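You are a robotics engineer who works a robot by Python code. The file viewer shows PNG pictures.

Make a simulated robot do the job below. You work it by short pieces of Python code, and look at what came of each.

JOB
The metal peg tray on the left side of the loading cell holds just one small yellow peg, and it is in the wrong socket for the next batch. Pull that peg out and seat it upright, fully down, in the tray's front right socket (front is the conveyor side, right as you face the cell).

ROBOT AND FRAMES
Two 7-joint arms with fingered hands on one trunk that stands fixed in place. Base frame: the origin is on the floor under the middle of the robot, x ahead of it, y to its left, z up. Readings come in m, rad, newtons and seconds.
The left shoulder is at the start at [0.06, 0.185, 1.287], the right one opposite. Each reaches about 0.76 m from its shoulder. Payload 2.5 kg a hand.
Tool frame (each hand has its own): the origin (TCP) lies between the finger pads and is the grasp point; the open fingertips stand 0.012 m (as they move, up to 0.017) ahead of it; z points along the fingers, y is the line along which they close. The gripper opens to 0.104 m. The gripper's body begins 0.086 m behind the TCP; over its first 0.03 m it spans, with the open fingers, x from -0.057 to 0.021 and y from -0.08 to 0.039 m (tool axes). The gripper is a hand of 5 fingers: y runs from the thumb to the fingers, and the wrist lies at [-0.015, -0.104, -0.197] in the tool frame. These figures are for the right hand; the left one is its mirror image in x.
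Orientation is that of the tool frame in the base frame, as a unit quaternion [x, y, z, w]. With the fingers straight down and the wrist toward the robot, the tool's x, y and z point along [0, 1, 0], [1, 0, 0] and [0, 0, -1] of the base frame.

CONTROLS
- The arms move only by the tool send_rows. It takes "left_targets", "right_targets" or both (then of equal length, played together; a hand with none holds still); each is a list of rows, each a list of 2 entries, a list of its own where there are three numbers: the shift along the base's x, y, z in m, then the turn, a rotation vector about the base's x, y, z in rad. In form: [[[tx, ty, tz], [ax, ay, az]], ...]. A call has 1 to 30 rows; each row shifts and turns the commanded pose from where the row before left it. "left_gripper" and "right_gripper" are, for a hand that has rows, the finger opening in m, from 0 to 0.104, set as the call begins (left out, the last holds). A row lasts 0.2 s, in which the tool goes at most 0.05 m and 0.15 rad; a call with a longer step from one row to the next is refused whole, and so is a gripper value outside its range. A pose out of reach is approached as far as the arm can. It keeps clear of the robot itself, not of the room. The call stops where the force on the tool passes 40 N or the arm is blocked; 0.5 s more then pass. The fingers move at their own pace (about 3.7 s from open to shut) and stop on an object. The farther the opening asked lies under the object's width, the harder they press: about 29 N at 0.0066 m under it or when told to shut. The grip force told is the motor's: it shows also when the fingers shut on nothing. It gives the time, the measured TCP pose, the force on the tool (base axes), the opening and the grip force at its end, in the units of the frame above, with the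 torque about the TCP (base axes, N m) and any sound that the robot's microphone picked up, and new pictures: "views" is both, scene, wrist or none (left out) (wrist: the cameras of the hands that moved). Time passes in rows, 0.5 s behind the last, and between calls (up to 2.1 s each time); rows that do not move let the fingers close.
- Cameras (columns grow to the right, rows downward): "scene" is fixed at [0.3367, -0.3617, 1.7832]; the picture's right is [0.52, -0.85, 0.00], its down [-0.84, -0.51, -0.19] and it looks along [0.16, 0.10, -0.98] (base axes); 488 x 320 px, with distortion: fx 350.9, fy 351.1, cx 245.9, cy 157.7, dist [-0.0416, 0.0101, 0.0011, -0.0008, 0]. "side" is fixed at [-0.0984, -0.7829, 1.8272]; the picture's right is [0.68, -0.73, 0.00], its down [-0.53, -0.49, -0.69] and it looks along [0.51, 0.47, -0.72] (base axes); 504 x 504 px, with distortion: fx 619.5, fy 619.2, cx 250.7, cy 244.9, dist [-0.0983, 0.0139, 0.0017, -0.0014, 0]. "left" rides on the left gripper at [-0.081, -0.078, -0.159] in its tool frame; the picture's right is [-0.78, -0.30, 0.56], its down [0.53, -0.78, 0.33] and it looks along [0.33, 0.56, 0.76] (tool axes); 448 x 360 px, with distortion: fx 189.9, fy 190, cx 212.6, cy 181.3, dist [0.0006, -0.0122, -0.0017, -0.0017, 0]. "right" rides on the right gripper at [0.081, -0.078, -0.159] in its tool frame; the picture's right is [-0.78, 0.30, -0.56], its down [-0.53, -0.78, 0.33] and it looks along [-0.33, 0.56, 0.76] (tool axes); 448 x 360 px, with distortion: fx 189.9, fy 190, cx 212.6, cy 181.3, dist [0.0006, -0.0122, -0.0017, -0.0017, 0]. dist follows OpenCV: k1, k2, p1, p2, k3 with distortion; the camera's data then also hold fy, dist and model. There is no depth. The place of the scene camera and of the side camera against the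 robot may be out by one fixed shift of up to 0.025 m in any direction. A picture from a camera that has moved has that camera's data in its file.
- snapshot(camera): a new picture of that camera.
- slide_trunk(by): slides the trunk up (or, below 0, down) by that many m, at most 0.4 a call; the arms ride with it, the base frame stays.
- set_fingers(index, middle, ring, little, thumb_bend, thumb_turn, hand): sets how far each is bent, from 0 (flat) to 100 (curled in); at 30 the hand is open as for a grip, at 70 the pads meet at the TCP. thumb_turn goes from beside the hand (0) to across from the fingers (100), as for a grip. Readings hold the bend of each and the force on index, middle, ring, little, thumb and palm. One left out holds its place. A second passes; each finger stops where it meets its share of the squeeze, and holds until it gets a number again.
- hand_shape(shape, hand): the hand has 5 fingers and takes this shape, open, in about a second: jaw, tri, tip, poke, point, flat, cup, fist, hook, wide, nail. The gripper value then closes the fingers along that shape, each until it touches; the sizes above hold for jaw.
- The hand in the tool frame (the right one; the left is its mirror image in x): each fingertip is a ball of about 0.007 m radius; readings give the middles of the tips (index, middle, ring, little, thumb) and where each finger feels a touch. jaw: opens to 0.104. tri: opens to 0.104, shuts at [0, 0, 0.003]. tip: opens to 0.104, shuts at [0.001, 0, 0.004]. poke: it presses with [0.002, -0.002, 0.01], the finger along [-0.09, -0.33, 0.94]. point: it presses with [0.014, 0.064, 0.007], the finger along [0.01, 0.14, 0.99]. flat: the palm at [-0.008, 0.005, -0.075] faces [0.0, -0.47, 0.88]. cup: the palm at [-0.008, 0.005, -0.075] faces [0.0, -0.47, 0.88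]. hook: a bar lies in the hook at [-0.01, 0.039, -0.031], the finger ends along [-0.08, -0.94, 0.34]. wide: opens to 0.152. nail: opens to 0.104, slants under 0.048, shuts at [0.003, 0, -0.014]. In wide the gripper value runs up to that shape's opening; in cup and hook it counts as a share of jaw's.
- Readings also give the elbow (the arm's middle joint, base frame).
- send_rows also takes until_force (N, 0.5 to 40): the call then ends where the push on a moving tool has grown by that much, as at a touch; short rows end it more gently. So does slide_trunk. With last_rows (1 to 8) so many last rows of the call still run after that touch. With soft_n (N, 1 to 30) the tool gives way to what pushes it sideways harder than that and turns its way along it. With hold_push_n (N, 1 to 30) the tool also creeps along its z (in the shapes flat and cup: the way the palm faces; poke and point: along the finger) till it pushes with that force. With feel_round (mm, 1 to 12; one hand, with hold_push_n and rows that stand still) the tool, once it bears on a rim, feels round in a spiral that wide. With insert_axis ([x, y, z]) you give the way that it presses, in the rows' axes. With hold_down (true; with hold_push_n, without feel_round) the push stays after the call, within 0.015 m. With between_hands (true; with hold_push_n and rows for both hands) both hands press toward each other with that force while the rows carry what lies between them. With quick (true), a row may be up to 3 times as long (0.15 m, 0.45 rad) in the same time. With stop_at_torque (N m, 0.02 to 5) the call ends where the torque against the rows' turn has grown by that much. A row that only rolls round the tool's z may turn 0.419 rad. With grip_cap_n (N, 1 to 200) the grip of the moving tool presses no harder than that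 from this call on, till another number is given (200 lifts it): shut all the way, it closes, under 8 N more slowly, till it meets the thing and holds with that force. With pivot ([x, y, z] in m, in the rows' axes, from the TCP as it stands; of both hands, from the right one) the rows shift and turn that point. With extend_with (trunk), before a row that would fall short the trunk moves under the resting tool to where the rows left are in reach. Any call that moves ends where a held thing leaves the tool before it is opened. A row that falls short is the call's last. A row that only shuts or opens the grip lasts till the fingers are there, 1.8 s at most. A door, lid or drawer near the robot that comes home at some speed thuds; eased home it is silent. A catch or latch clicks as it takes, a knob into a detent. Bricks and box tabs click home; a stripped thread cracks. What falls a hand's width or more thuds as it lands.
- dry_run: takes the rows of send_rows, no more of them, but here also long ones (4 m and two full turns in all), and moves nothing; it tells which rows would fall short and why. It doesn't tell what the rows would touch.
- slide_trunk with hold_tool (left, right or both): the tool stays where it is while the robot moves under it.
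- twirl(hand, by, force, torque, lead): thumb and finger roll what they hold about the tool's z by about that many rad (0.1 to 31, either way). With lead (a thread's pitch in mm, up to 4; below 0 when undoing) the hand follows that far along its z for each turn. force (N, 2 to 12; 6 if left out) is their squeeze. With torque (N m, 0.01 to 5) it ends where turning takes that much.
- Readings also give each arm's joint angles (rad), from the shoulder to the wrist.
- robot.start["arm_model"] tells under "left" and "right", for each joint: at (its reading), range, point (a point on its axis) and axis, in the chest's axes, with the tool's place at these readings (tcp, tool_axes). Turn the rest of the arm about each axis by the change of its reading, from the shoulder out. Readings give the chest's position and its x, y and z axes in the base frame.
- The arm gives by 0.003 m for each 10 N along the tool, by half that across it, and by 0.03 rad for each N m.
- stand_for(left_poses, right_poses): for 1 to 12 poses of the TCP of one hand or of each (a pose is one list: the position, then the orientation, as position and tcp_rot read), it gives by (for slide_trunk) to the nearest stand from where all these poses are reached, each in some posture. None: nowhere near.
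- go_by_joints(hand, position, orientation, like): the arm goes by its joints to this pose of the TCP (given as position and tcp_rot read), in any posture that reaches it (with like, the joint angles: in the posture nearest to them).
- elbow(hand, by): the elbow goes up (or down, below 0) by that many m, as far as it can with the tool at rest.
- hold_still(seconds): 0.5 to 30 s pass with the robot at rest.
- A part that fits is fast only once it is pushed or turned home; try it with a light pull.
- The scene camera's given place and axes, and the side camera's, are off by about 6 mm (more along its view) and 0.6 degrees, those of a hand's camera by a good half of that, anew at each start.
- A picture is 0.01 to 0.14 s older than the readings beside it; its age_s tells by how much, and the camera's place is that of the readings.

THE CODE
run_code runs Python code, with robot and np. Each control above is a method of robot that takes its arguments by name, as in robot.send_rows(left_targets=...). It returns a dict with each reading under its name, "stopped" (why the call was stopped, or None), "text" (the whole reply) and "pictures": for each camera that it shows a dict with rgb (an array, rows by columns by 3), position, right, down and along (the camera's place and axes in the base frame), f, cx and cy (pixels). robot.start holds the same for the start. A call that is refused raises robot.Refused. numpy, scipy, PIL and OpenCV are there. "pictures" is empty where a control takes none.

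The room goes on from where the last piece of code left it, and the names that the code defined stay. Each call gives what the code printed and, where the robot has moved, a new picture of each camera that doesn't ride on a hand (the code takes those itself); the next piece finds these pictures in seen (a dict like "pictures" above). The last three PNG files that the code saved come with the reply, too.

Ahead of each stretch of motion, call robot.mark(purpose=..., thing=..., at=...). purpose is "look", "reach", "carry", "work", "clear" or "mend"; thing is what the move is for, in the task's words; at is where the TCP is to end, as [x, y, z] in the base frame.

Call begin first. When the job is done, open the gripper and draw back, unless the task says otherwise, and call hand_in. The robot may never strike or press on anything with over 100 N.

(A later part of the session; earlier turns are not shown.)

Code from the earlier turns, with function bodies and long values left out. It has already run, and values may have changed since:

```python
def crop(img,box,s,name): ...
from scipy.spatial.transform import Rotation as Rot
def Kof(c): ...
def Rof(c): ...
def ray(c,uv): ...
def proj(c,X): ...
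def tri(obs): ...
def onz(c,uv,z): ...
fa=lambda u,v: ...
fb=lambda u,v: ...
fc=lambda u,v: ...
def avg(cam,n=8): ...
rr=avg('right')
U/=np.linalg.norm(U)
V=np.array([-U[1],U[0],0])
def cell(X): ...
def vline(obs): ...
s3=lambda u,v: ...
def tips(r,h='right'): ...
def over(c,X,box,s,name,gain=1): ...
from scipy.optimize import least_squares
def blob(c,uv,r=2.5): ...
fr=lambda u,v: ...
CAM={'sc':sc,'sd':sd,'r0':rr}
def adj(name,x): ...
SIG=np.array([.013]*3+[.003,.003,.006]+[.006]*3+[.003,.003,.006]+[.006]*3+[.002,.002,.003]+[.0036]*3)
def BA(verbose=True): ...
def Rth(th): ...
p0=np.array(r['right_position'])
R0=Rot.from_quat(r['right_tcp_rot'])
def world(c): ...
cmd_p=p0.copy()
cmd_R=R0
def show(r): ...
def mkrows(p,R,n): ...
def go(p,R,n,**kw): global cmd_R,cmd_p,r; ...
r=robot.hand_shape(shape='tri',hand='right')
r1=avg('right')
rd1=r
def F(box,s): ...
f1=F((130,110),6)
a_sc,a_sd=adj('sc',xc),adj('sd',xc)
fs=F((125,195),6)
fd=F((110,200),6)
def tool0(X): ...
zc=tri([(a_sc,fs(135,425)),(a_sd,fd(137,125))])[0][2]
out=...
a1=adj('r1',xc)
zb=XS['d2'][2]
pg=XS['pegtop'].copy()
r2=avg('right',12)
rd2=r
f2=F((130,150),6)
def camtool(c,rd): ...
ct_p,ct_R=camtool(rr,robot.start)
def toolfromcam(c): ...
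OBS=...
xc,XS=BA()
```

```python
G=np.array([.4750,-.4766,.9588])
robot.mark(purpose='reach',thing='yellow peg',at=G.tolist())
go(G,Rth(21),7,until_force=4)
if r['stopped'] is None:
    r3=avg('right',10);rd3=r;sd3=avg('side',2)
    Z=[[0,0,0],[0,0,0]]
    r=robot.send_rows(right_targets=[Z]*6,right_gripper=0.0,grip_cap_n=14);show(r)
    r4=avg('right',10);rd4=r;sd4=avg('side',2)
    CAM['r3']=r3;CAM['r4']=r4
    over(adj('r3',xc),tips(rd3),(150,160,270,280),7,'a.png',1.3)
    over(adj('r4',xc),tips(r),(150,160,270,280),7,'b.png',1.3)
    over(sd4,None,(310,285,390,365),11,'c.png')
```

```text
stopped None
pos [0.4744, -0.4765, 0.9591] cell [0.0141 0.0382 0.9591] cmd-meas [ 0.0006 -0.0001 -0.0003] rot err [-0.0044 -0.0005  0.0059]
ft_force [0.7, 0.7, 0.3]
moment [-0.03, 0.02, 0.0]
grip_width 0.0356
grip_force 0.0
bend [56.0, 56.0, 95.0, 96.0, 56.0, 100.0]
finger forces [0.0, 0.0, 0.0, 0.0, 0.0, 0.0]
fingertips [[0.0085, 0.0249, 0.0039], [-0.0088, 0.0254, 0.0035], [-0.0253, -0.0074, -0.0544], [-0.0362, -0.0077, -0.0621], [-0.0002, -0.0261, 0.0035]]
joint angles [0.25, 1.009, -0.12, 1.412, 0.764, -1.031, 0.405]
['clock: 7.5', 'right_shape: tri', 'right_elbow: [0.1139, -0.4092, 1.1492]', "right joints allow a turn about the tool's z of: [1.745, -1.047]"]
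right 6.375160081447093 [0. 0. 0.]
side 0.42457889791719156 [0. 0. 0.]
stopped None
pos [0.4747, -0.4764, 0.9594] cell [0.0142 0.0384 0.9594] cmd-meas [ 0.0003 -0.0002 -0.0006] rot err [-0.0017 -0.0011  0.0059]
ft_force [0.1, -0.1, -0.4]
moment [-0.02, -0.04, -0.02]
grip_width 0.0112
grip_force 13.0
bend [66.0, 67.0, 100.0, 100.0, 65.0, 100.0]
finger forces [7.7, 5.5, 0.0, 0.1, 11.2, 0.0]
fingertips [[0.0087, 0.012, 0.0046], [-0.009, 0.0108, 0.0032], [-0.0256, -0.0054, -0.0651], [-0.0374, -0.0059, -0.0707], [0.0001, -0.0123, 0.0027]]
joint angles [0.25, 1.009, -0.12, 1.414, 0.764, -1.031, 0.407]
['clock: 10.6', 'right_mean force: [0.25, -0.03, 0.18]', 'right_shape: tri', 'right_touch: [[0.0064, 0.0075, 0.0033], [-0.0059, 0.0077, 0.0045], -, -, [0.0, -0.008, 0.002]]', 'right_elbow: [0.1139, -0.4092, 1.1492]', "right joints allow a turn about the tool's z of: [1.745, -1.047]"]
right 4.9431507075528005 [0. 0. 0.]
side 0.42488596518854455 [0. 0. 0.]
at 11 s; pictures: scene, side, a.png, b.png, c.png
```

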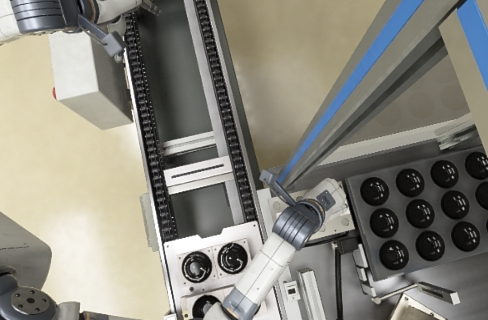

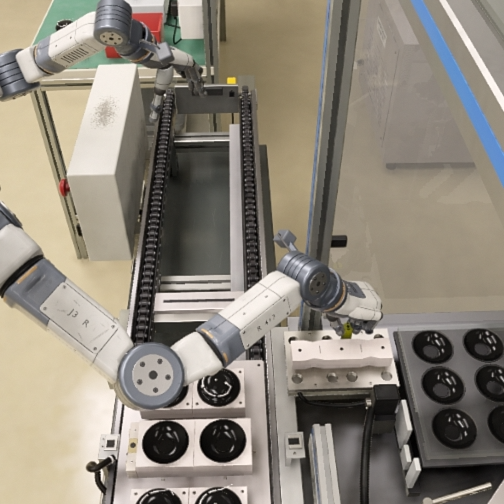

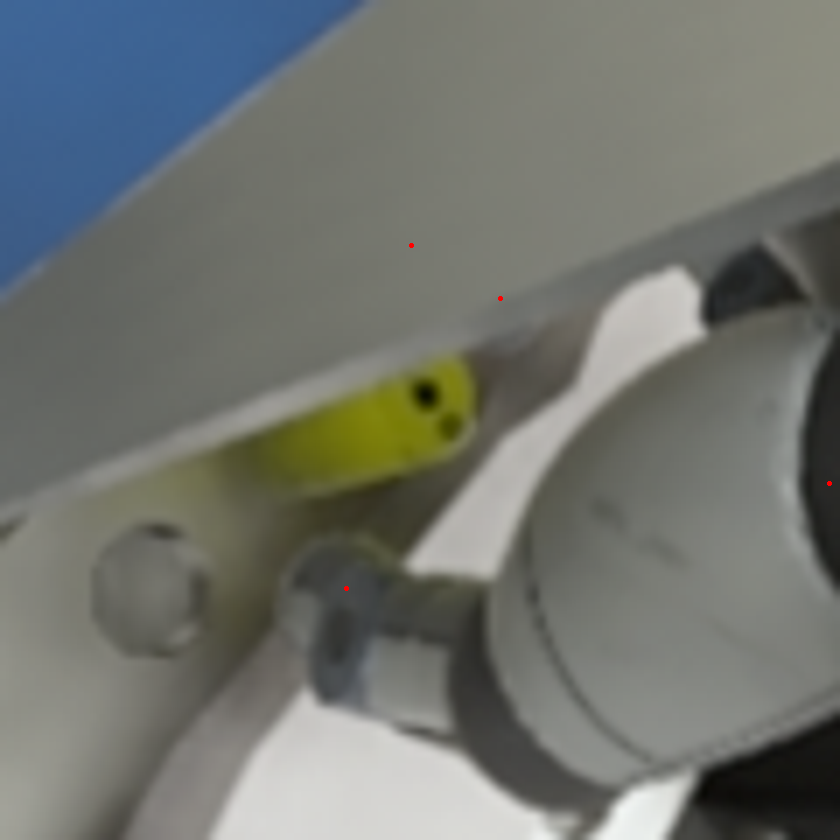

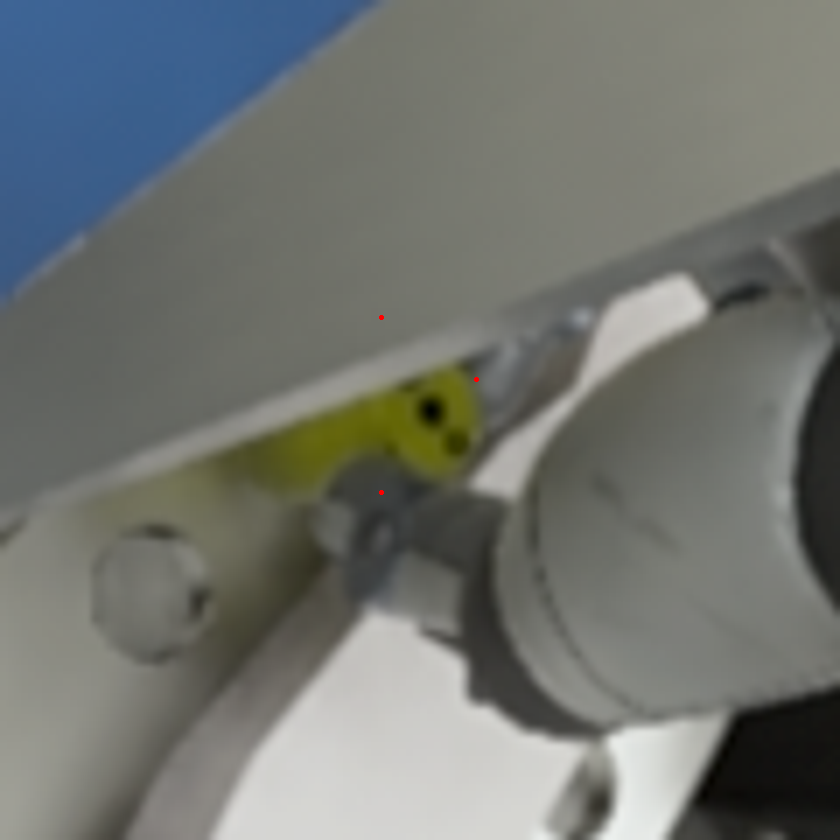

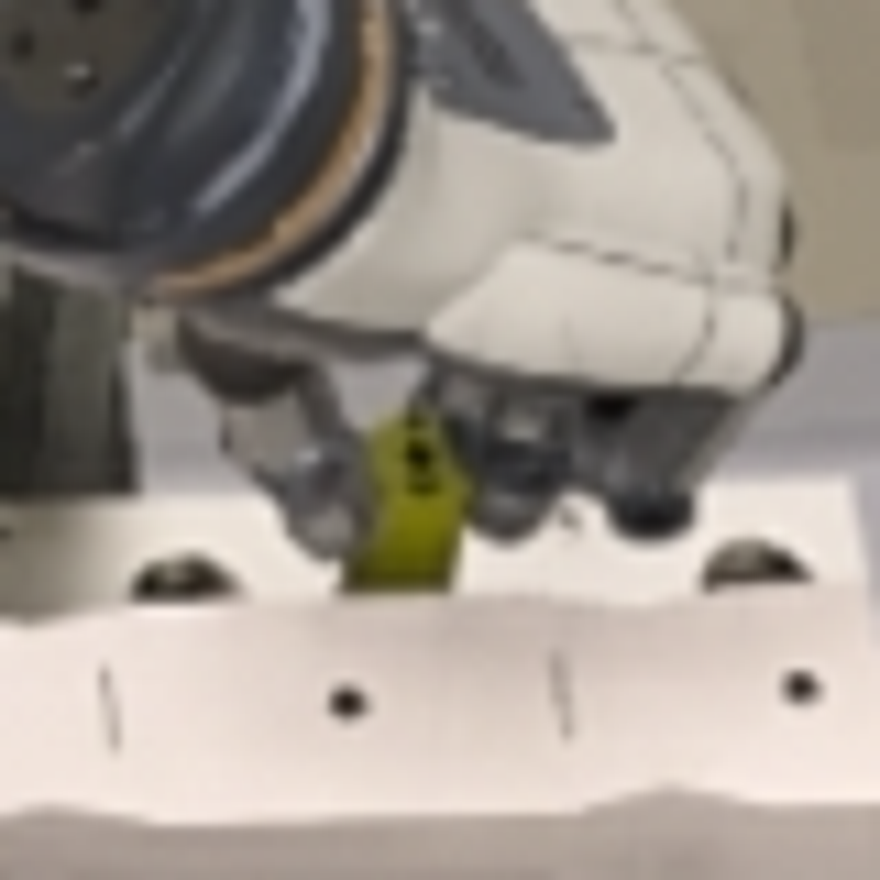

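```python
robot.mark(purpose='work',thing='yellow peg',at=(G+[0,0,.056]).tolist())
go(G+[0,0,.056],Rth(21),9,until_force=10)
r5=avg('right',10);rd5=r;sd5=avg('side',2);CAM['r5']=r5
over(adj('r5',xc),tips(r),(130,160,270,300),7,'a.png',1.3)
over(sd5,None,(310,275,390,365),11,'c.png')
```

```text
stopped None
pos [0.4749, -0.4763, 1.0147] cell [0.0143 0.0386 1.0147] cmd-meas [ 0.0001 -0.0003  0.0001] rot err [-0.0017 -0.0011  0.0059]
ft_force [0.7, 0.3, -0.6]
moment [0.01, 0.02, -0.02]
grip_width 0.0101
grip_force 14.0
bend [66.0, 67.0, 100.0, 100.0, 66.0, 100.0]
finger forces [7.5, 6.1, 0.1, 0.0, 12.2, 0.0]
fingertips [[0.0092, 0.0111, 0.0039], [-0.009, 0.012, 0.0033], [-0.0256, -0.0054, -0.0651], [-0.0374, -0.0059, -0.0707], [0.0001, -0.0123, 0.0027]]
joint angles [0.302, 1.086, -0.084, 1.497, 0.827, -1.168, 0.417]
['clock: 13.4', 'right_shape: tri', 'right_touch: [[0.0054, 0.0074, 0.0041], [-0.006, 0.0087, 0.0051], -, -, [-0.0001, -0.0082, 0.0033]]', 'right_elbow: [0.115, -0.4226, 1.17]', "right joints allow a turn about the tool's z of: [1.92, -1.222]"]
right 4.079765146402529 [0. 0. 0.]
side 0.42458086629713615 [0. 0. 0.]
at 13 s; pictures: scene, side, a.png, c.png
```

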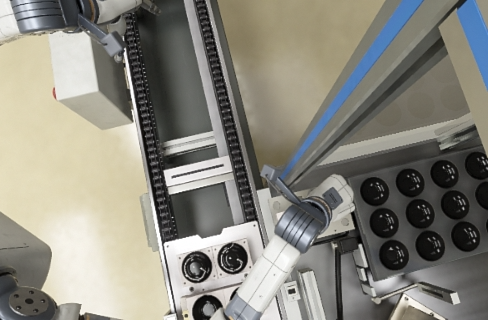

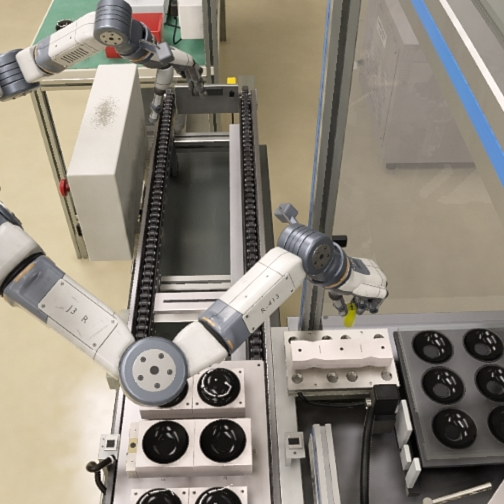

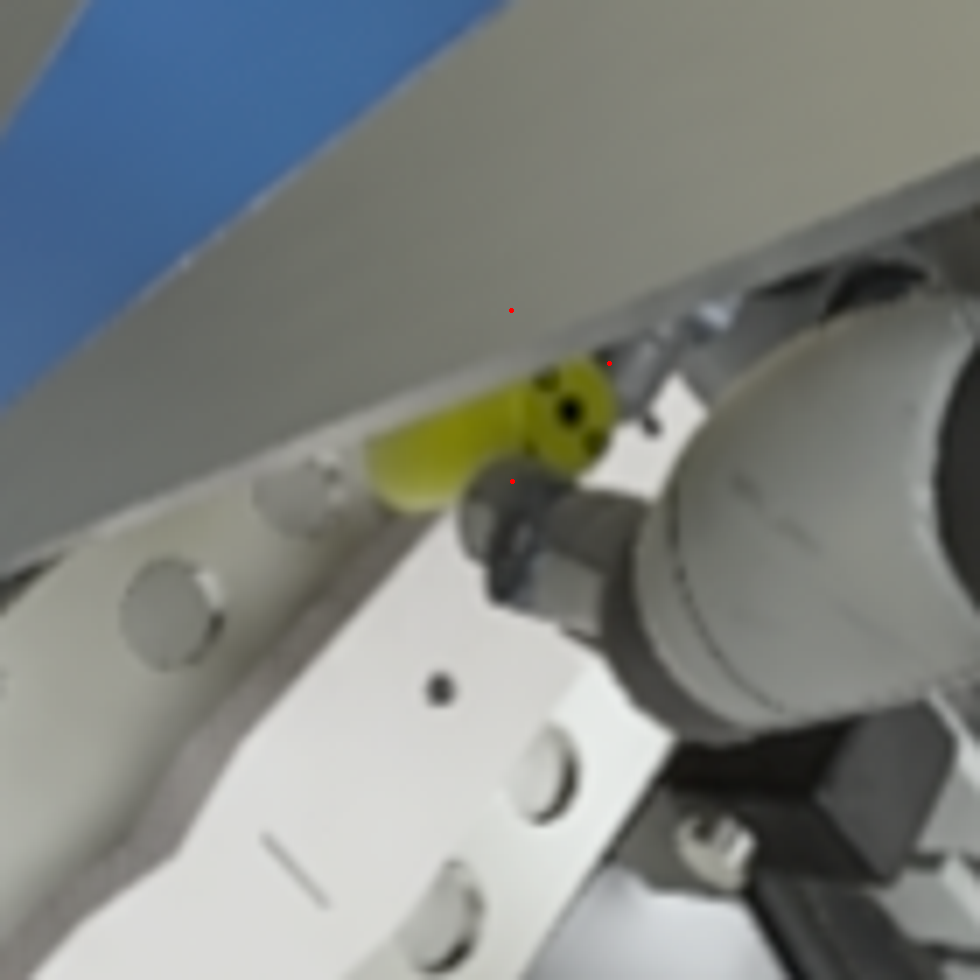

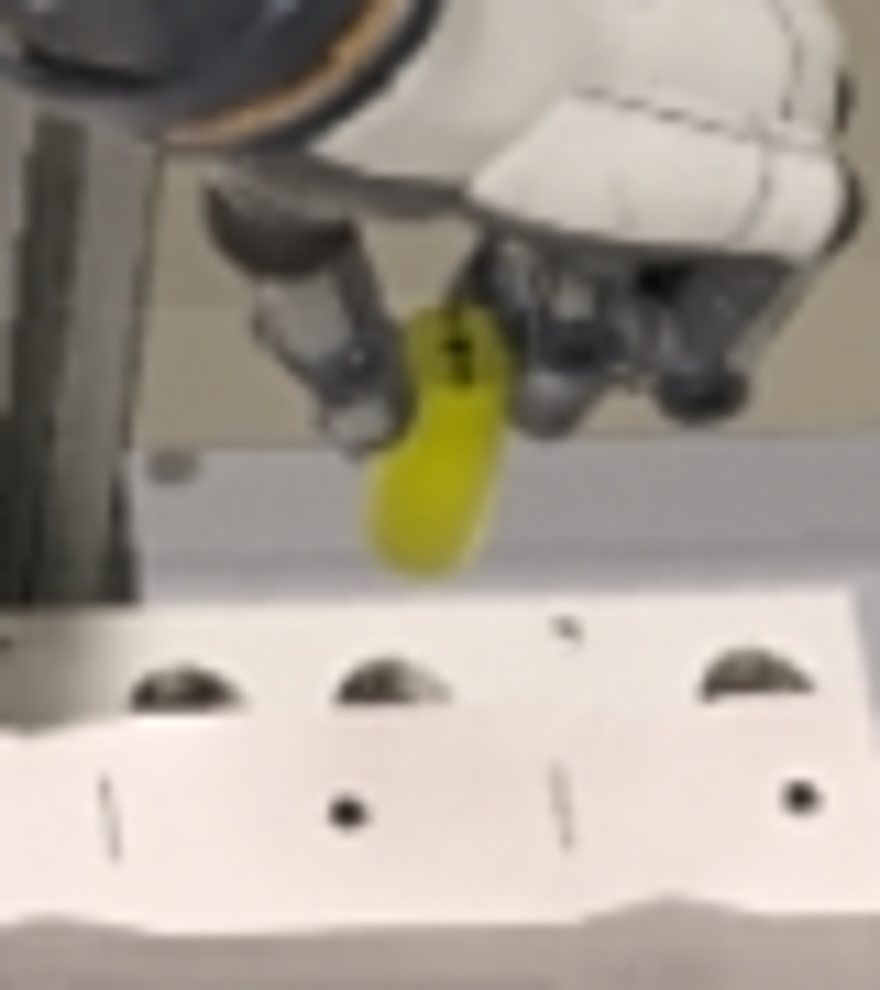

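```python
D=G+(XS['R1']-XS['pegtop'])*[1,1,0]*1.004
print(D,cell(D))
robot.mark(purpose='carry',thing='yellow peg',at=D.tolist())
sm=lambda t:(lambda t:t*t*(3-2*t))(np.clip(t,0,1))
n=14;rows=[];pp=cmd_p.copy();th0=21
for i in range(1,n+1):
    a=sm(i/10);b=sm((i-7)/7)
    p=cmd_p+(D-cmd_p)*[a,a,0]+[0,0,-.036*b];th=21-29*a
    rows.append([(p-pp).tolist(),[0,0,float(np.radians(th-th0))]]);pp=p;th0=th
r=robot.send_rows(right_targets=rows);cmd_p=pp;cmd_R=Rth(-8);show(r)
r6=avg('right',16);rd6=r;sd6=avg('side',3);sc6=avg('scene',3);CAM['r6']=r6
over(adj('r6',xc),np.array([XS['R1'],XS['d1'],XS['R2']]),(150,170,250,270),10,'a.png',1.3)
over(sd6,None,(270,330,335,400),14,'c.png',1.3)
```

```text
[ 0.3573 -0.4658  0.9588] [-0.0761 -0.0374  0.9588]
stopped None
pos [0.3579, -0.4653, 0.9779] cell [-0.076  -0.0366  0.9779] cmd-meas [-0.0006 -0.0005  0.0009] rot err [ 0.0019  0.007  -0.    ]
ft_force [0.4, -0.3, 0.0]
moment [0.02, 0.01, 0.01]
grip_width 0.0102
grip_force 14.0
bend [67.0, 67.0, 100.0, 100.0, 66.0, 100.0]
finger forces [7.8, 5.3, 0.1, 0.0, 12.5, 0.1]
fingertips [[0.0092, 0.0111, 0.0039], [-0.009, 0.012, 0.0033], [-0.0256, -0.0054, -0.0651], [-0.0374, -0.0059, -0.0707], [0.0001, -0.0123, 0.0027]]
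joint angles [-0.372, 0.99, 0.367, 1.984, 0.482, -1.417, 1.084]
['clock: 16.6', 'right_shape: tri', 'right_touch: [[0.0072, 0.0082, 0.0044], [-0.0051, 0.0083, 0.0041], -, -, [-0.0009, -0.008, 0.003]]', 'right_elbow: [0.0248, -0.4125, 1.1506]', "right joints allow a turn about the tool's z of: [2.094, -3.491]"]
right 3.282560757376737 [0. 0. 0.]
side 0.5679391367693715 [0. 0. 0.]
scene 0.5497042308033984 [0. 0. 0.]
at 17 s; pictures: scene, side, a.png, c.png
```

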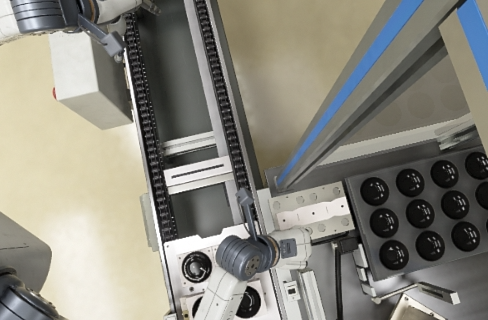

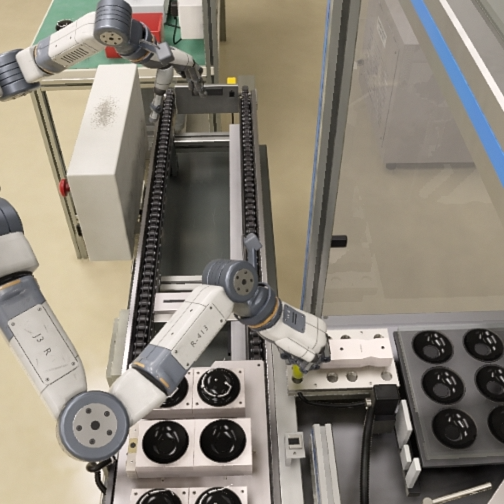

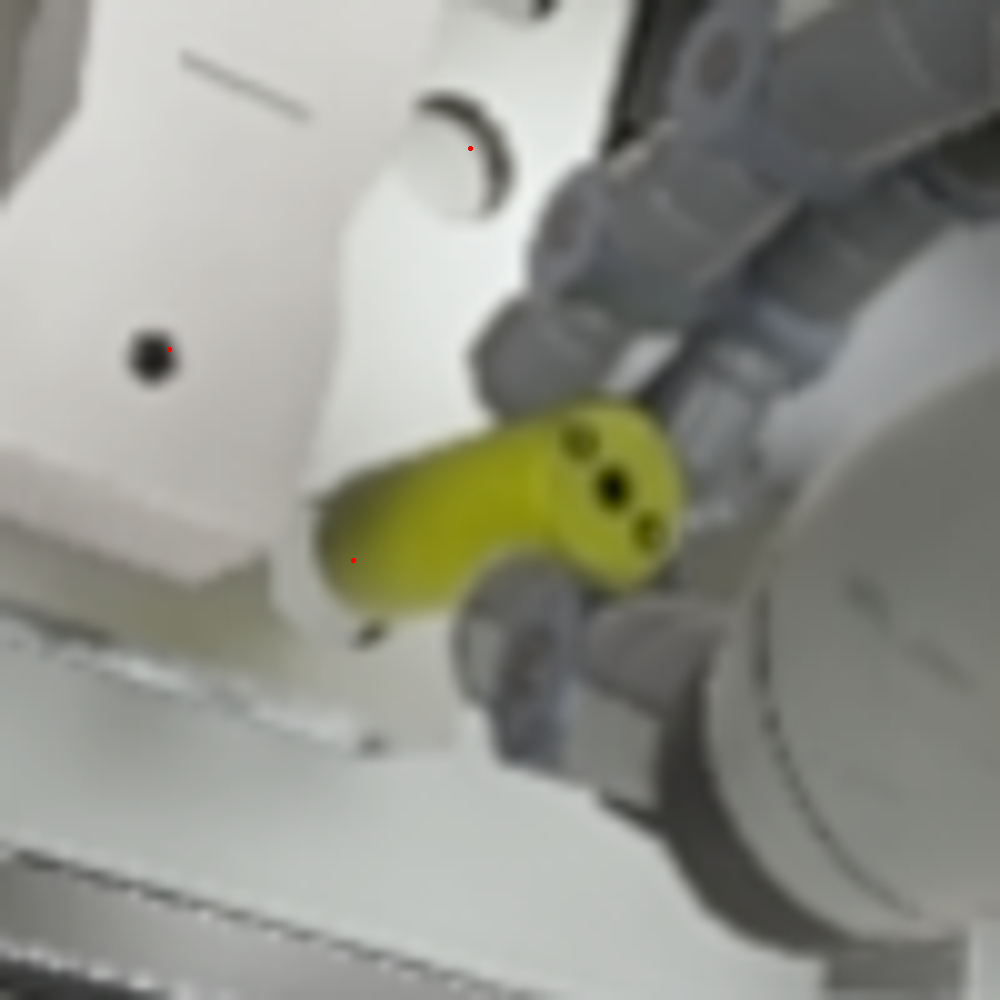

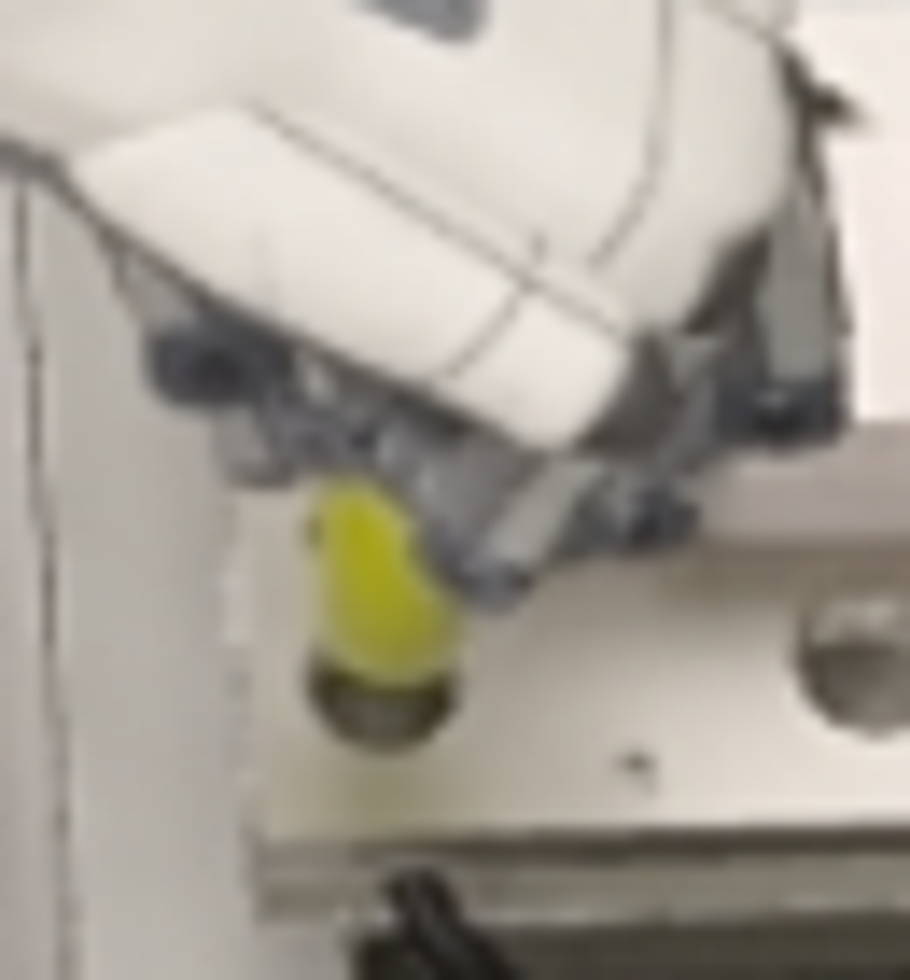

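```python
f6=F((150,170),10);g6=F((270,330),14);f5=F((130,160),7)
for k in('r3','r4'): CAM.pop(k,None)
a6=adj('r6',xc);off=np.array(blob(r6,f6(152,357),4))-proj(a6,XS['d1'])[0];print(off)
OBS+=[('r6','d1',blob(r6,f6(152,357),4),.15),('r6','d2',blob(r6,proj(a6,XS['d2'])[0]+off,3),.15),('r6','R2',f6(453,157),.6),
('r5','d2',blob(r5,f5(440,689),3),.15),('r5','L2',f5(172,614),.5),('r5','d1',blob(r5,blob(r5,proj(adj('r5',xc),XS['d1'])[0],5),4),.15)]
HV=['r0','r1','r2','r5','r6']
adj0=adj
def adj2(n,x):
    c=adj0(n,x)
    if n in HV:
        e=x[21+6*HV.index(n):][:6];c['position']=c['position']+e[:3];R=Rot.from_rotvec(e[3:]).as_matrix()@Rof(c);c['right'],c['down'],c['along']=R.T
    return c
names=sorted({o[1] for o in OBS});N=21+6*len(HV);S2=np.r_[SIG,([.0006]*3+[.002]*3)*len(HV)]
def f(x):
    cs={n:adj2(n,x) for n in CAM};Xs=dict(zip(names,x[N:].reshape(-1,3)))
    return np.concatenate([x[:N]/S2]+[(proj(cs[c],Xs[n])[0]-uv)/s for c,n,uv,s in OBS])
s=least_squares(f,np.r_[xc,np.zeros(N-21),np.ravel([XS[n] for n in names])],x_scale=.003,loss='soft_l1',f_scale=2)
x2=s.x[:N];X2=dict(zip(names,s.x[N:].reshape(-1,3)));print(s.cost,x2.reshape(-1,3))
for k in('R1','R2','L1','L2','d1','pegtop'):print(k,X2[k],cell(X2[k]))
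A6=adj2('r6',x2);AS=adj2('sd',x2)
def circ(c,rad,ax=(0,0,1),n=72):
    ax=np.array(ax,float)/np.linalg.norm(ax);a=np.cross(ax,[1,0,0]);a/=np.linalg.norm(a);b=np.cross(ax,a);t=np.linspace(0,2*np.pi,n,endpoint=False)[:,None]
    return c+rad*(np.cos(t)*a+np.sin(t)*b)
from scipy.spatial import ConvexHull
def hd(Pp,q):
    E=ConvexHull(Pp).equations;return (np.array(q)@E[:,:2].T+E[:,2]).max(1)
e6=[f6(*p) for p in [(313,545),(322,510),(345,484),(400,462),(450,444),(500,427),(560,407),(600,399),(650,415),(682,470),(684,520),(660,570),(620,590),(440,608),(400,615),(365,613),(330,588)]]
es=[g6(*p) for p in [(318,570),(320,610),(335,655),(390,685),(440,665),(460,620)]]
top6=blob(r6,f6(613,489),3)
def fp(p):
    b,t,rad=p[:3],p[3:6],p[6];Pn=np.vstack([circ(b,rad,t-b),circ(t,rad,t-b)])
    return np.r_[hd(proj(A6,Pn),e6)/.4,hd(proj(AS,Pn),es)/.4,(proj(A6,t)[0]-top6)/.3,(t[2]-(X2['pegtop'][2]+.0195))/.001]
pf=least_squares(fp,np.r_[X2['R1']+[0,0,.01],X2['R1']+[0,0,.058],.009],x_scale=.001);q=pf.x
print(pf.cost,'bottom',cell(q[:3]),'top',cell(q[3:6]),'r',q[6],np.sqrt(np.diag(np.linalg.inv(pf.jac.T@pf.jac))))
h6=[f6(*p) for p in [(305,503),(270,560),(285,615),(355,648),(385,632)]]
hs=[g6(*p) for p in [(308,685),(330,732),(385,750),(435,735),(460,690)]]
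def fh(p):
    Pn=circ(p[:3],p[3]);return np.r_[hd(proj(A6,Pn),h6)/.5,hd(proj(AS,Pn),hs)/.3,(p[:3]-X2['R1'])/.001]
h=least_squares(fh,np.r_[X2['R1'],.01],x_scale=.001).x;print('hole',cell(h[:3]),h[3])
Pn=np.vstack([circ(q[:3],q[6],n=24),circ(q[3:6],q[6],n=24),circ(h[:3],h[3],n=40)])
over(A6,Pn,(165,200,230,250),15,'a.png',1.);AS6=dict(AS,rgb=sd6['rgb']);over(AS6,Pn,(280,350,320,392),20,'c.png',1.3)
```

```text
[-1.5898  0.8255]
10.017072373607279 [[-0.0016 -0.0082 -0.0079]
 [ 0.0011  0.0004  0.0001]
 [-0.0008  0.0019  0.0012]
 [-0.0007  0.      0.0015]
 [ 0.0015 -0.0013  0.0002]
 [ 0.0005 -0.002   0.0022]
 [ 0.0007  0.0002  0.0004]
 [-0.     -0.     -0.    ]
 [ 0.0001  0.0004  0.0002]
 [-0.0002  0.0001 -0.0001]
 [ 0.0002  0.0005  0.0003]
 [ 0.0002  0.0004  0.0003]
 [ 0.0006 -0.0004 -0.    ]
 [ 0.0003 -0.0002 -0.0002]
 [-0.0002 -0.0008  0.0002]
 [-0.0003 -0.0003  0.0001]
 [-0.0008  0.0005 -0.0006]]
R1 [ 0.3583 -0.4651  0.9228] [-0.0759 -0.0361  0.9228]
R2 [ 0.4    -0.5069  0.9232] [-0.0168 -0.036   0.9232]
L1 [ 0.4126 -0.4107  0.9236] [-0.0762  0.0407  0.9236]
L2 [ 0.4537 -0.4523  0.9241] [-0.0177  0.0405  0.9241]
d1 [ 0.3894 -0.4424  0.9497] [-0.07    0.0019  0.9497]
pegtop [ 0.4762 -0.4761  0.9631] [0.0151 0.0397 0.9631]
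7.601855898557386 bottom [-0.0751 -0.0354  0.9355] top [-0.0772 -0.0365  0.9832] r 0.008872700578711026 [0.0002 0.0003 0.0006 0.0002 0.0008 0.0009 0.0001]
hole [-0.0759 -0.0365  0.9224] 0.009343811524225466
at 17 s; pictures: a.png, c.png
```

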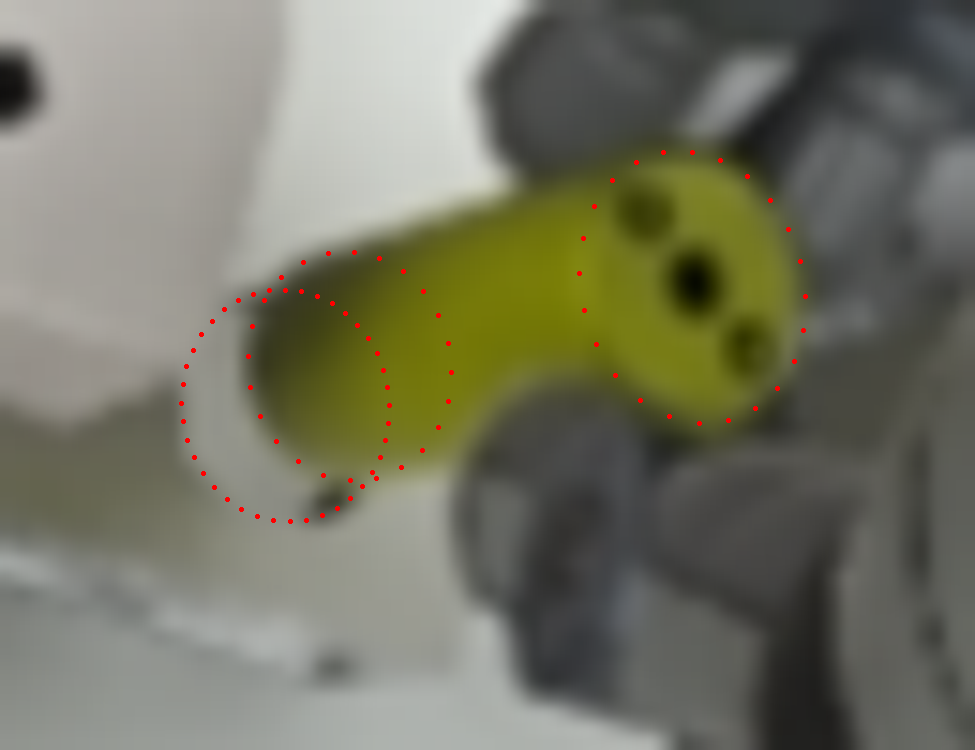

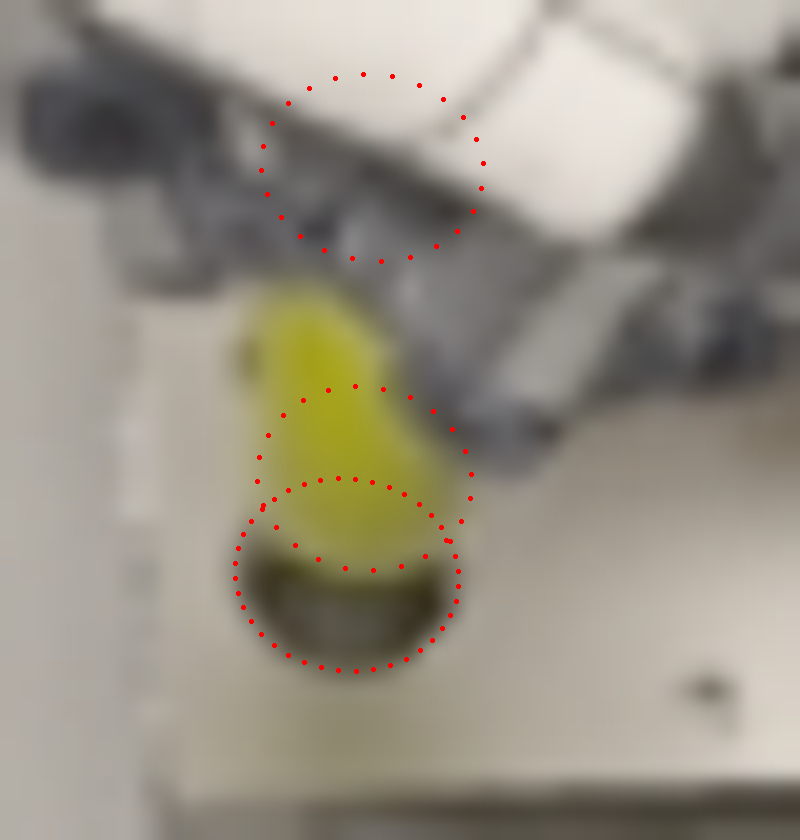

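```python
ax=q[3:6]-q[:3];ax/=np.linalg.norm(ax);rv=np.cross(ax,[0,0,1])*.8
arm=np.array(rd6['right_position'])-q[:3]
dp=(h[:3]-q[:3])*[1,1,0]*.9+Rot.from_rotvec(rv).apply(arm)-arm
print(rv,dp)
rows=[[(dp/3+[0,0,-.0025]).tolist(),(rv/3).tolist()]]*3+[[[0,0,-.0015],[0,0,0]]]*11
r=robot.send_rows(right_targets=rows,until_force=3)
cmd_p=cmd_p+dp+[0,0,-.024];cmd_R=Rot.from_rotvec(rv)*cmd_R;show(r)
r7=avg('right',12);rd7=r;sd7=avg('side',3);CAM['r7']=r7
over(r7,None,(150,170,250,270),10,'a.png',1.3)
over(sd7,None,(270,330,335,400),14,'c.png',1.3)
```

```text
[ 0.0119  0.0383 -0.    ] [ 0.0004 -0.0007  0.    ]
stopped stopped in row 14 (right hand): the force on the tool changed by as much as was asked; the commanded pose now lies on the row's line, as far along as the tool got
pos [0.3583, -0.4661, 0.9589] cell [-0.0751 -0.0368  0.9589] cmd-meas [-0.0007 -0.0004 -0.0041] rot err [ 0.0021 -0.0041  0.0025]
ft_force [-0.6, -0.3, 0.9]
moment [0.01, 0.04, -0.04]
grip_width 0.0102
grip_force 14.0
bend [67.0, 67.0, 100.0, 100.0, 65.0, 100.0]
finger forces [8.6, 5.2, 0.0, 0.1, 12.8, 0.0]
fingertips [[0.0092, 0.0111, 0.0039], [-0.0086, 0.0122, 0.0032], [-0.0256, -0.0054, -0.0651], [-0.0374, -0.0059, -0.0707], [0.0012, -0.0142, 0.0025]]
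joint angles [-0.344, 0.997, 0.293, 1.925, 0.48, -1.381, 1.093]
['clock: 19.9', 'right_shape: tri', 'right_touch: [[0.0071, 0.0072, 0.0041], [-0.0057, 0.008, 0.004], -, -, [0.001, -0.0093, 0.0029]]', 'right_elbow: [0.0315, -0.4153, 1.1447]', "right joints allow a turn about the tool's z of: [0.873, -2.618]", "stopped in row 14 (right hand): the force on the tool changed by as much as was asked; the commanded pose now lies on the row's line, as far along as the tool got"]
right 4.406153652848968 [0. 0. 0.]
side 0.5675103168415588 [0. 0. 0.]
at 20 s; pictures: scene, side, a.png, c.png
```

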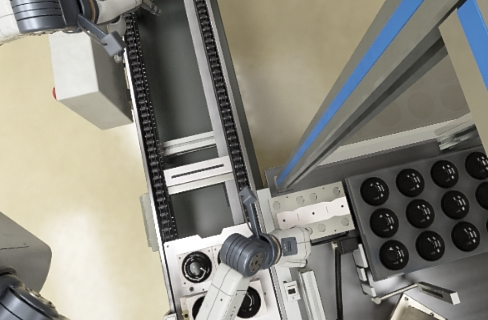

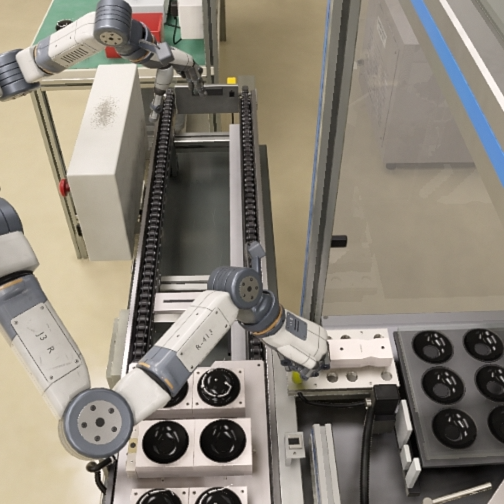

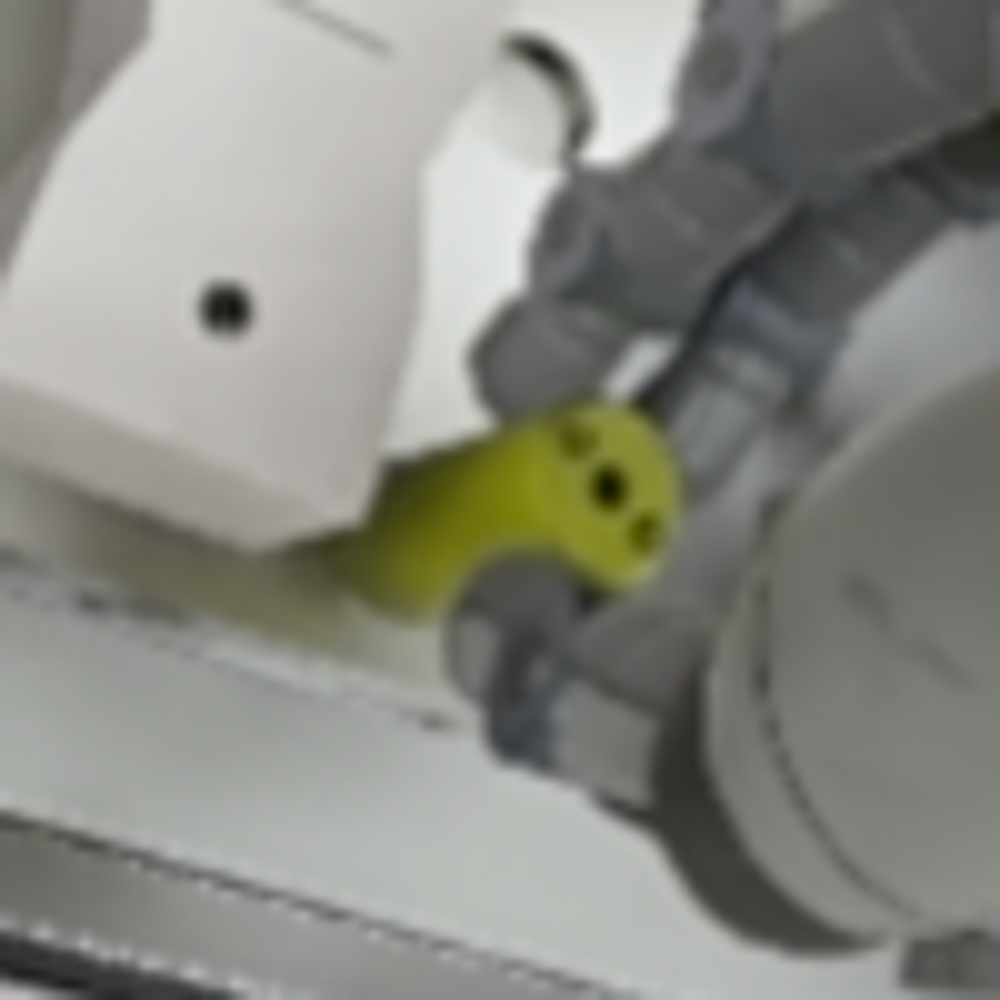

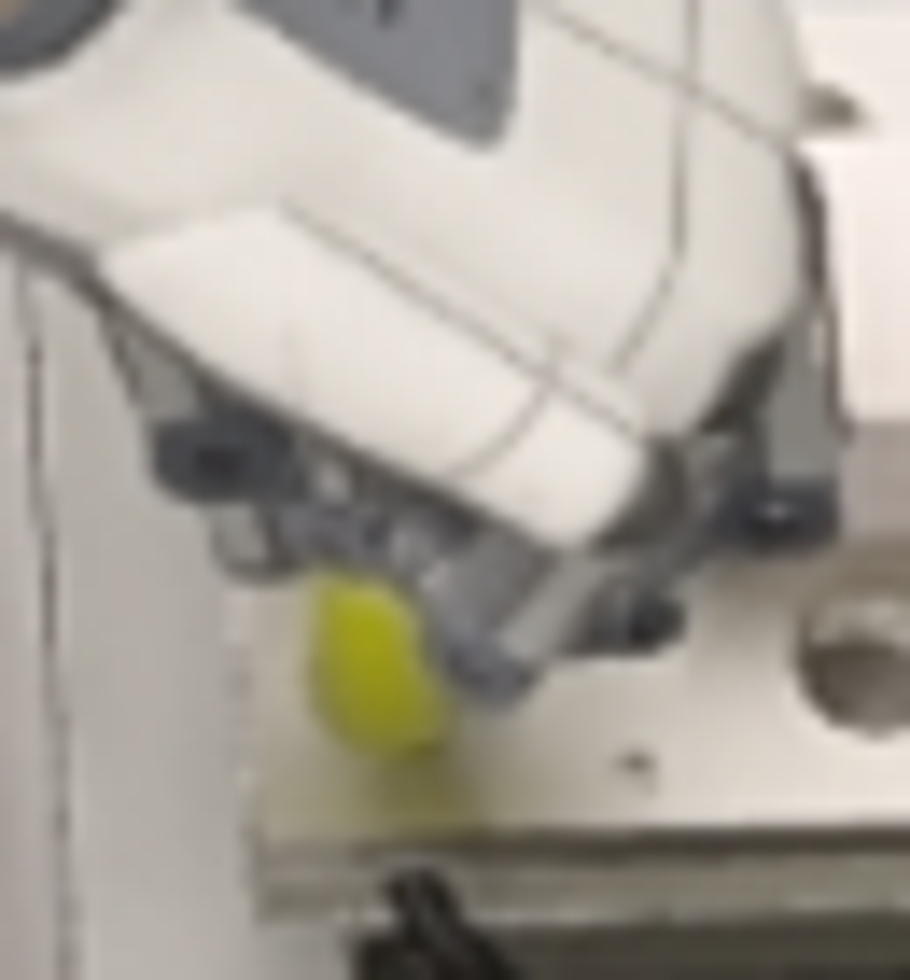

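```python
cmd_p=np.array(r['right_position'])
end=cmd_p+[0,0,.125]-.09*U+.01*V
robot.mark(purpose='clear',thing='yellow peg',at=end.tolist())
r=robot.send_rows(right_targets=[Z]*2,right_gripper=.032);show(r)
if r['right_grip_width']>.026 and max(r['right_finger forces'])<1:
    n=13;rows=[];pp=cmd_p.copy();a0=0
    for i in range(1,n+1):
        a=sm((i-4)/9);b=sm(i/12)
        p=cmd_p+(end-cmd_p)*[a,a,b]
        rows.append([(p-pp).tolist(),[0,0,0]]);pp=p
    print(robot.dry_run(right_targets=rows)['text'])
    r=robot.send_rows(right_targets=rows);cmd_p=pp;show(r)
r8=avg('right',10);sd8=avg('side',3);sc8=avg('scene',3)
Xt=np.array([[X2['R1'][0],X2['R1'][1],X2['pegtop'][2]]])
over(dict(AS,rgb=sd8['rgb']),Xt,(270,305,410,415),7,'a.png')
over(dict(adj2('sc',x2),rgb=sc8['rgb']),Xt,(255,160,375,260),8,'b.png')
over(r8,None,(110,100,270,260),6,'c.png',1.2)
```

```text
stopped None
pos [0.3583, -0.4661, 0.9586] cell [-0.0751 -0.0368  0.9586] cmd-meas [0.     0.     0.0003] rot err [ 0.0021 -0.0041  0.0025]
ft_force [0.6, 0.1, 0.3]
moment [-0.02, 0.0, -0.02]
grip_width 0.0324
grip_force 0.1
bend [57.0, 58.0, 95.0, 96.0, 58.0, 100.0]
finger forces [0.0, 0.1, 0.1, 0.0, 0.1, 0.0]
fingertips [[0.0092, 0.0229, 0.0033], [-0.0088, 0.0235, 0.0045], [-0.0244, -0.0065, -0.0558], [-0.0374, -0.0085, -0.062], [-0.0006, -0.024, 0.0032]]
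joint angles [-0.344, 0.997, 0.293, 1.925, 0.48, -1.379, 1.093]
['clock: 21.4', 'right_mean force: [0.19, 0.41, 0.26]', 'right_shape: tri', 'right_elbow: [0.0315, -0.4153, 1.1447]', "right joints allow a turn about the tool's z of: [0.873, -2.618]"]
every row is in reach
right fingertips at the last pose, as now bent (base frame): [[0.322, -0.409, 1.079], [0.308, -0.419, 1.079], [0.279, -0.406, 1.141], [0.269, -0.411, 1.147], [0.287, -0.376, 1.082]]
stopped None
pos [0.3003, -0.3955, 1.0831] cell [-0.1661 -0.0282  1.0831] cmd-meas [0.0016 0.0003 0.0008] rot err [ 0.0021 -0.0041  0.0044]
ft_force [-0.4, -0.1, -1.1]
moment [0.01, 0.0, -0.02]
grip_width 0.0324
grip_force 0.0
bend [57.0, 58.0, 95.0, 96.0, 58.0, 100.0]
finger forces [0.0, 0.0, 0.0, 0.0, 0.0, 0.0]
fingertips [[0.0092, 0.0229, 0.0033], [-0.0088, 0.0235, 0.0045], [-0.025, -0.0066, -0.0548], [-0.0374, -0.0085, -0.062], [-0.0006, -0.024, 0.0032]]
joint angles [-0.518, 1.103, 0.738, 2.433, 0.777, -1.866, 1.239]
['clock: 24.5', 'right_shape: tri', 'right_elbow: [0.0195, -0.4322, 1.1856]', "right joints allow a turn about the tool's z of: [2.269, -4.189]"]
right 5.578664269574205 [0. 0. 0.]
side 0.5677545953328258 [0. 0. 0.]
scene 0.5504384281180102 [0. 0. 0.]
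at 24 s; pictures: scene, side, a.png, b.png, c.png
```

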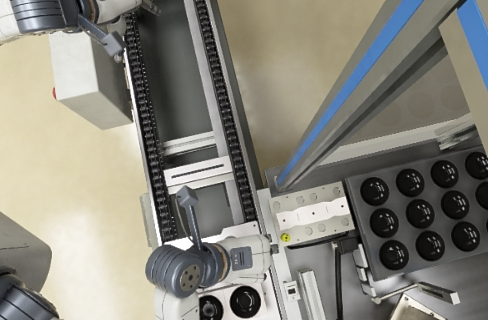

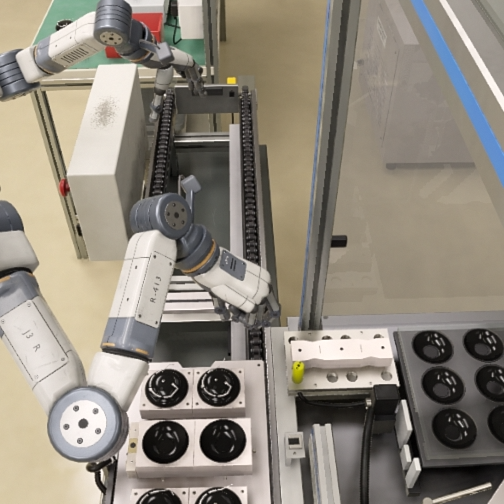

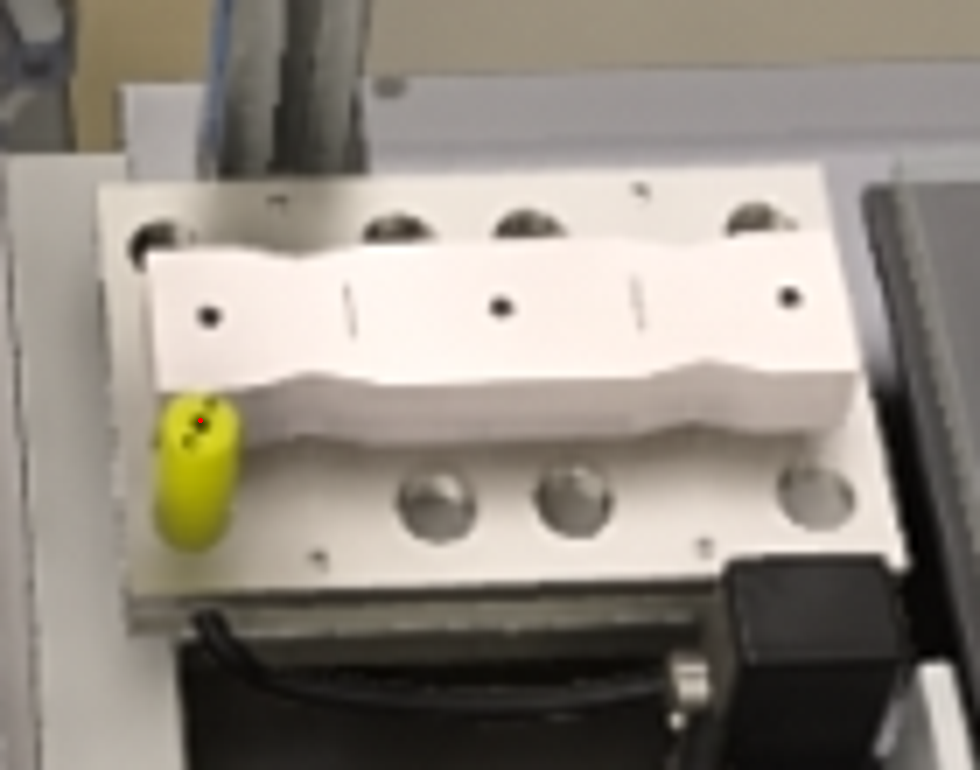

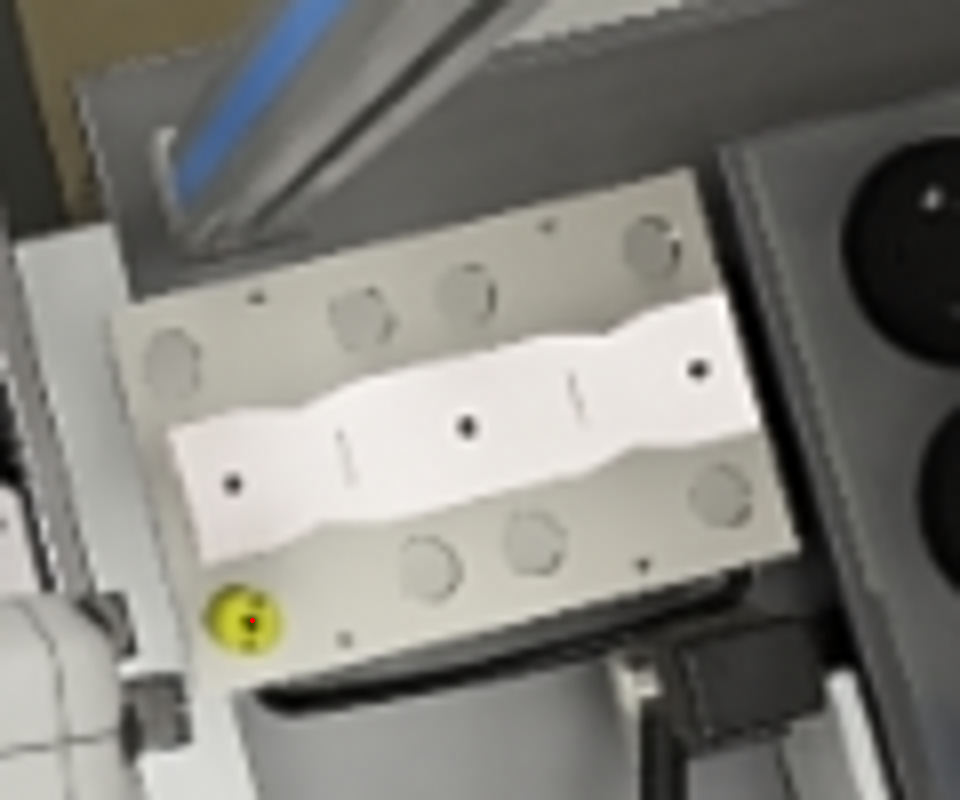

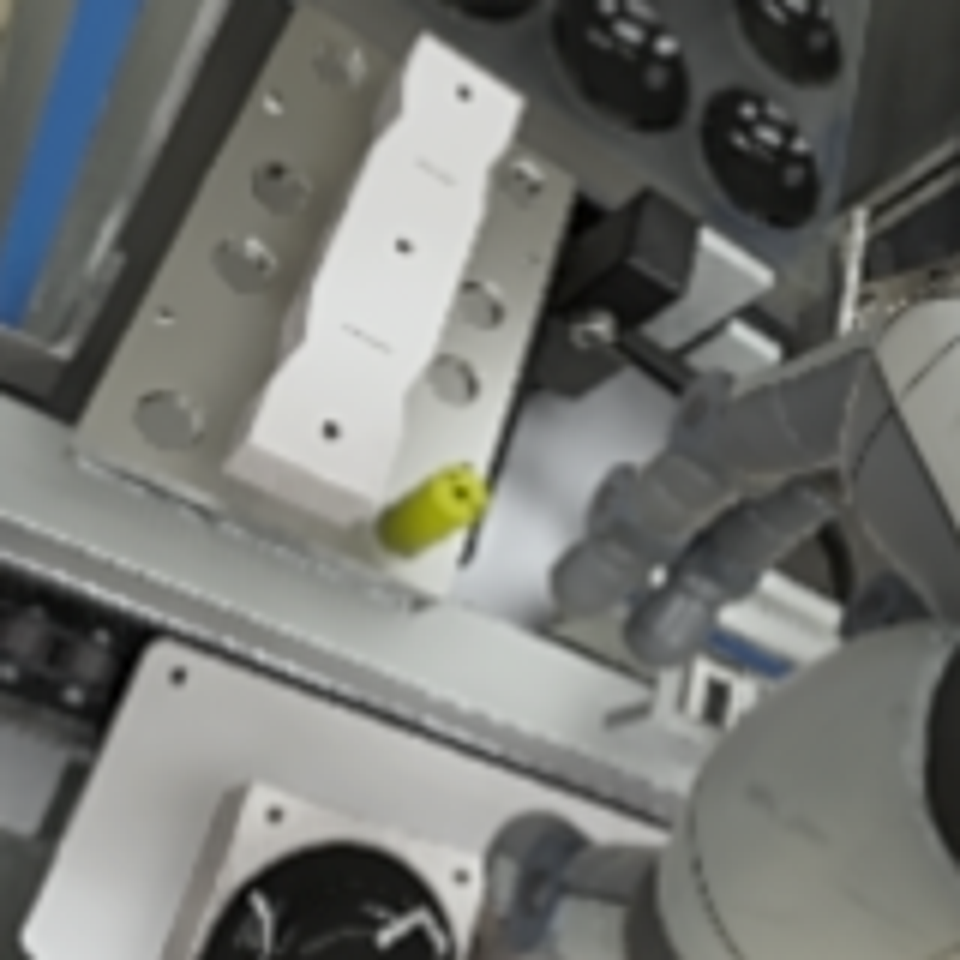

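Request:
hand_in()

```text
Handed in.
```

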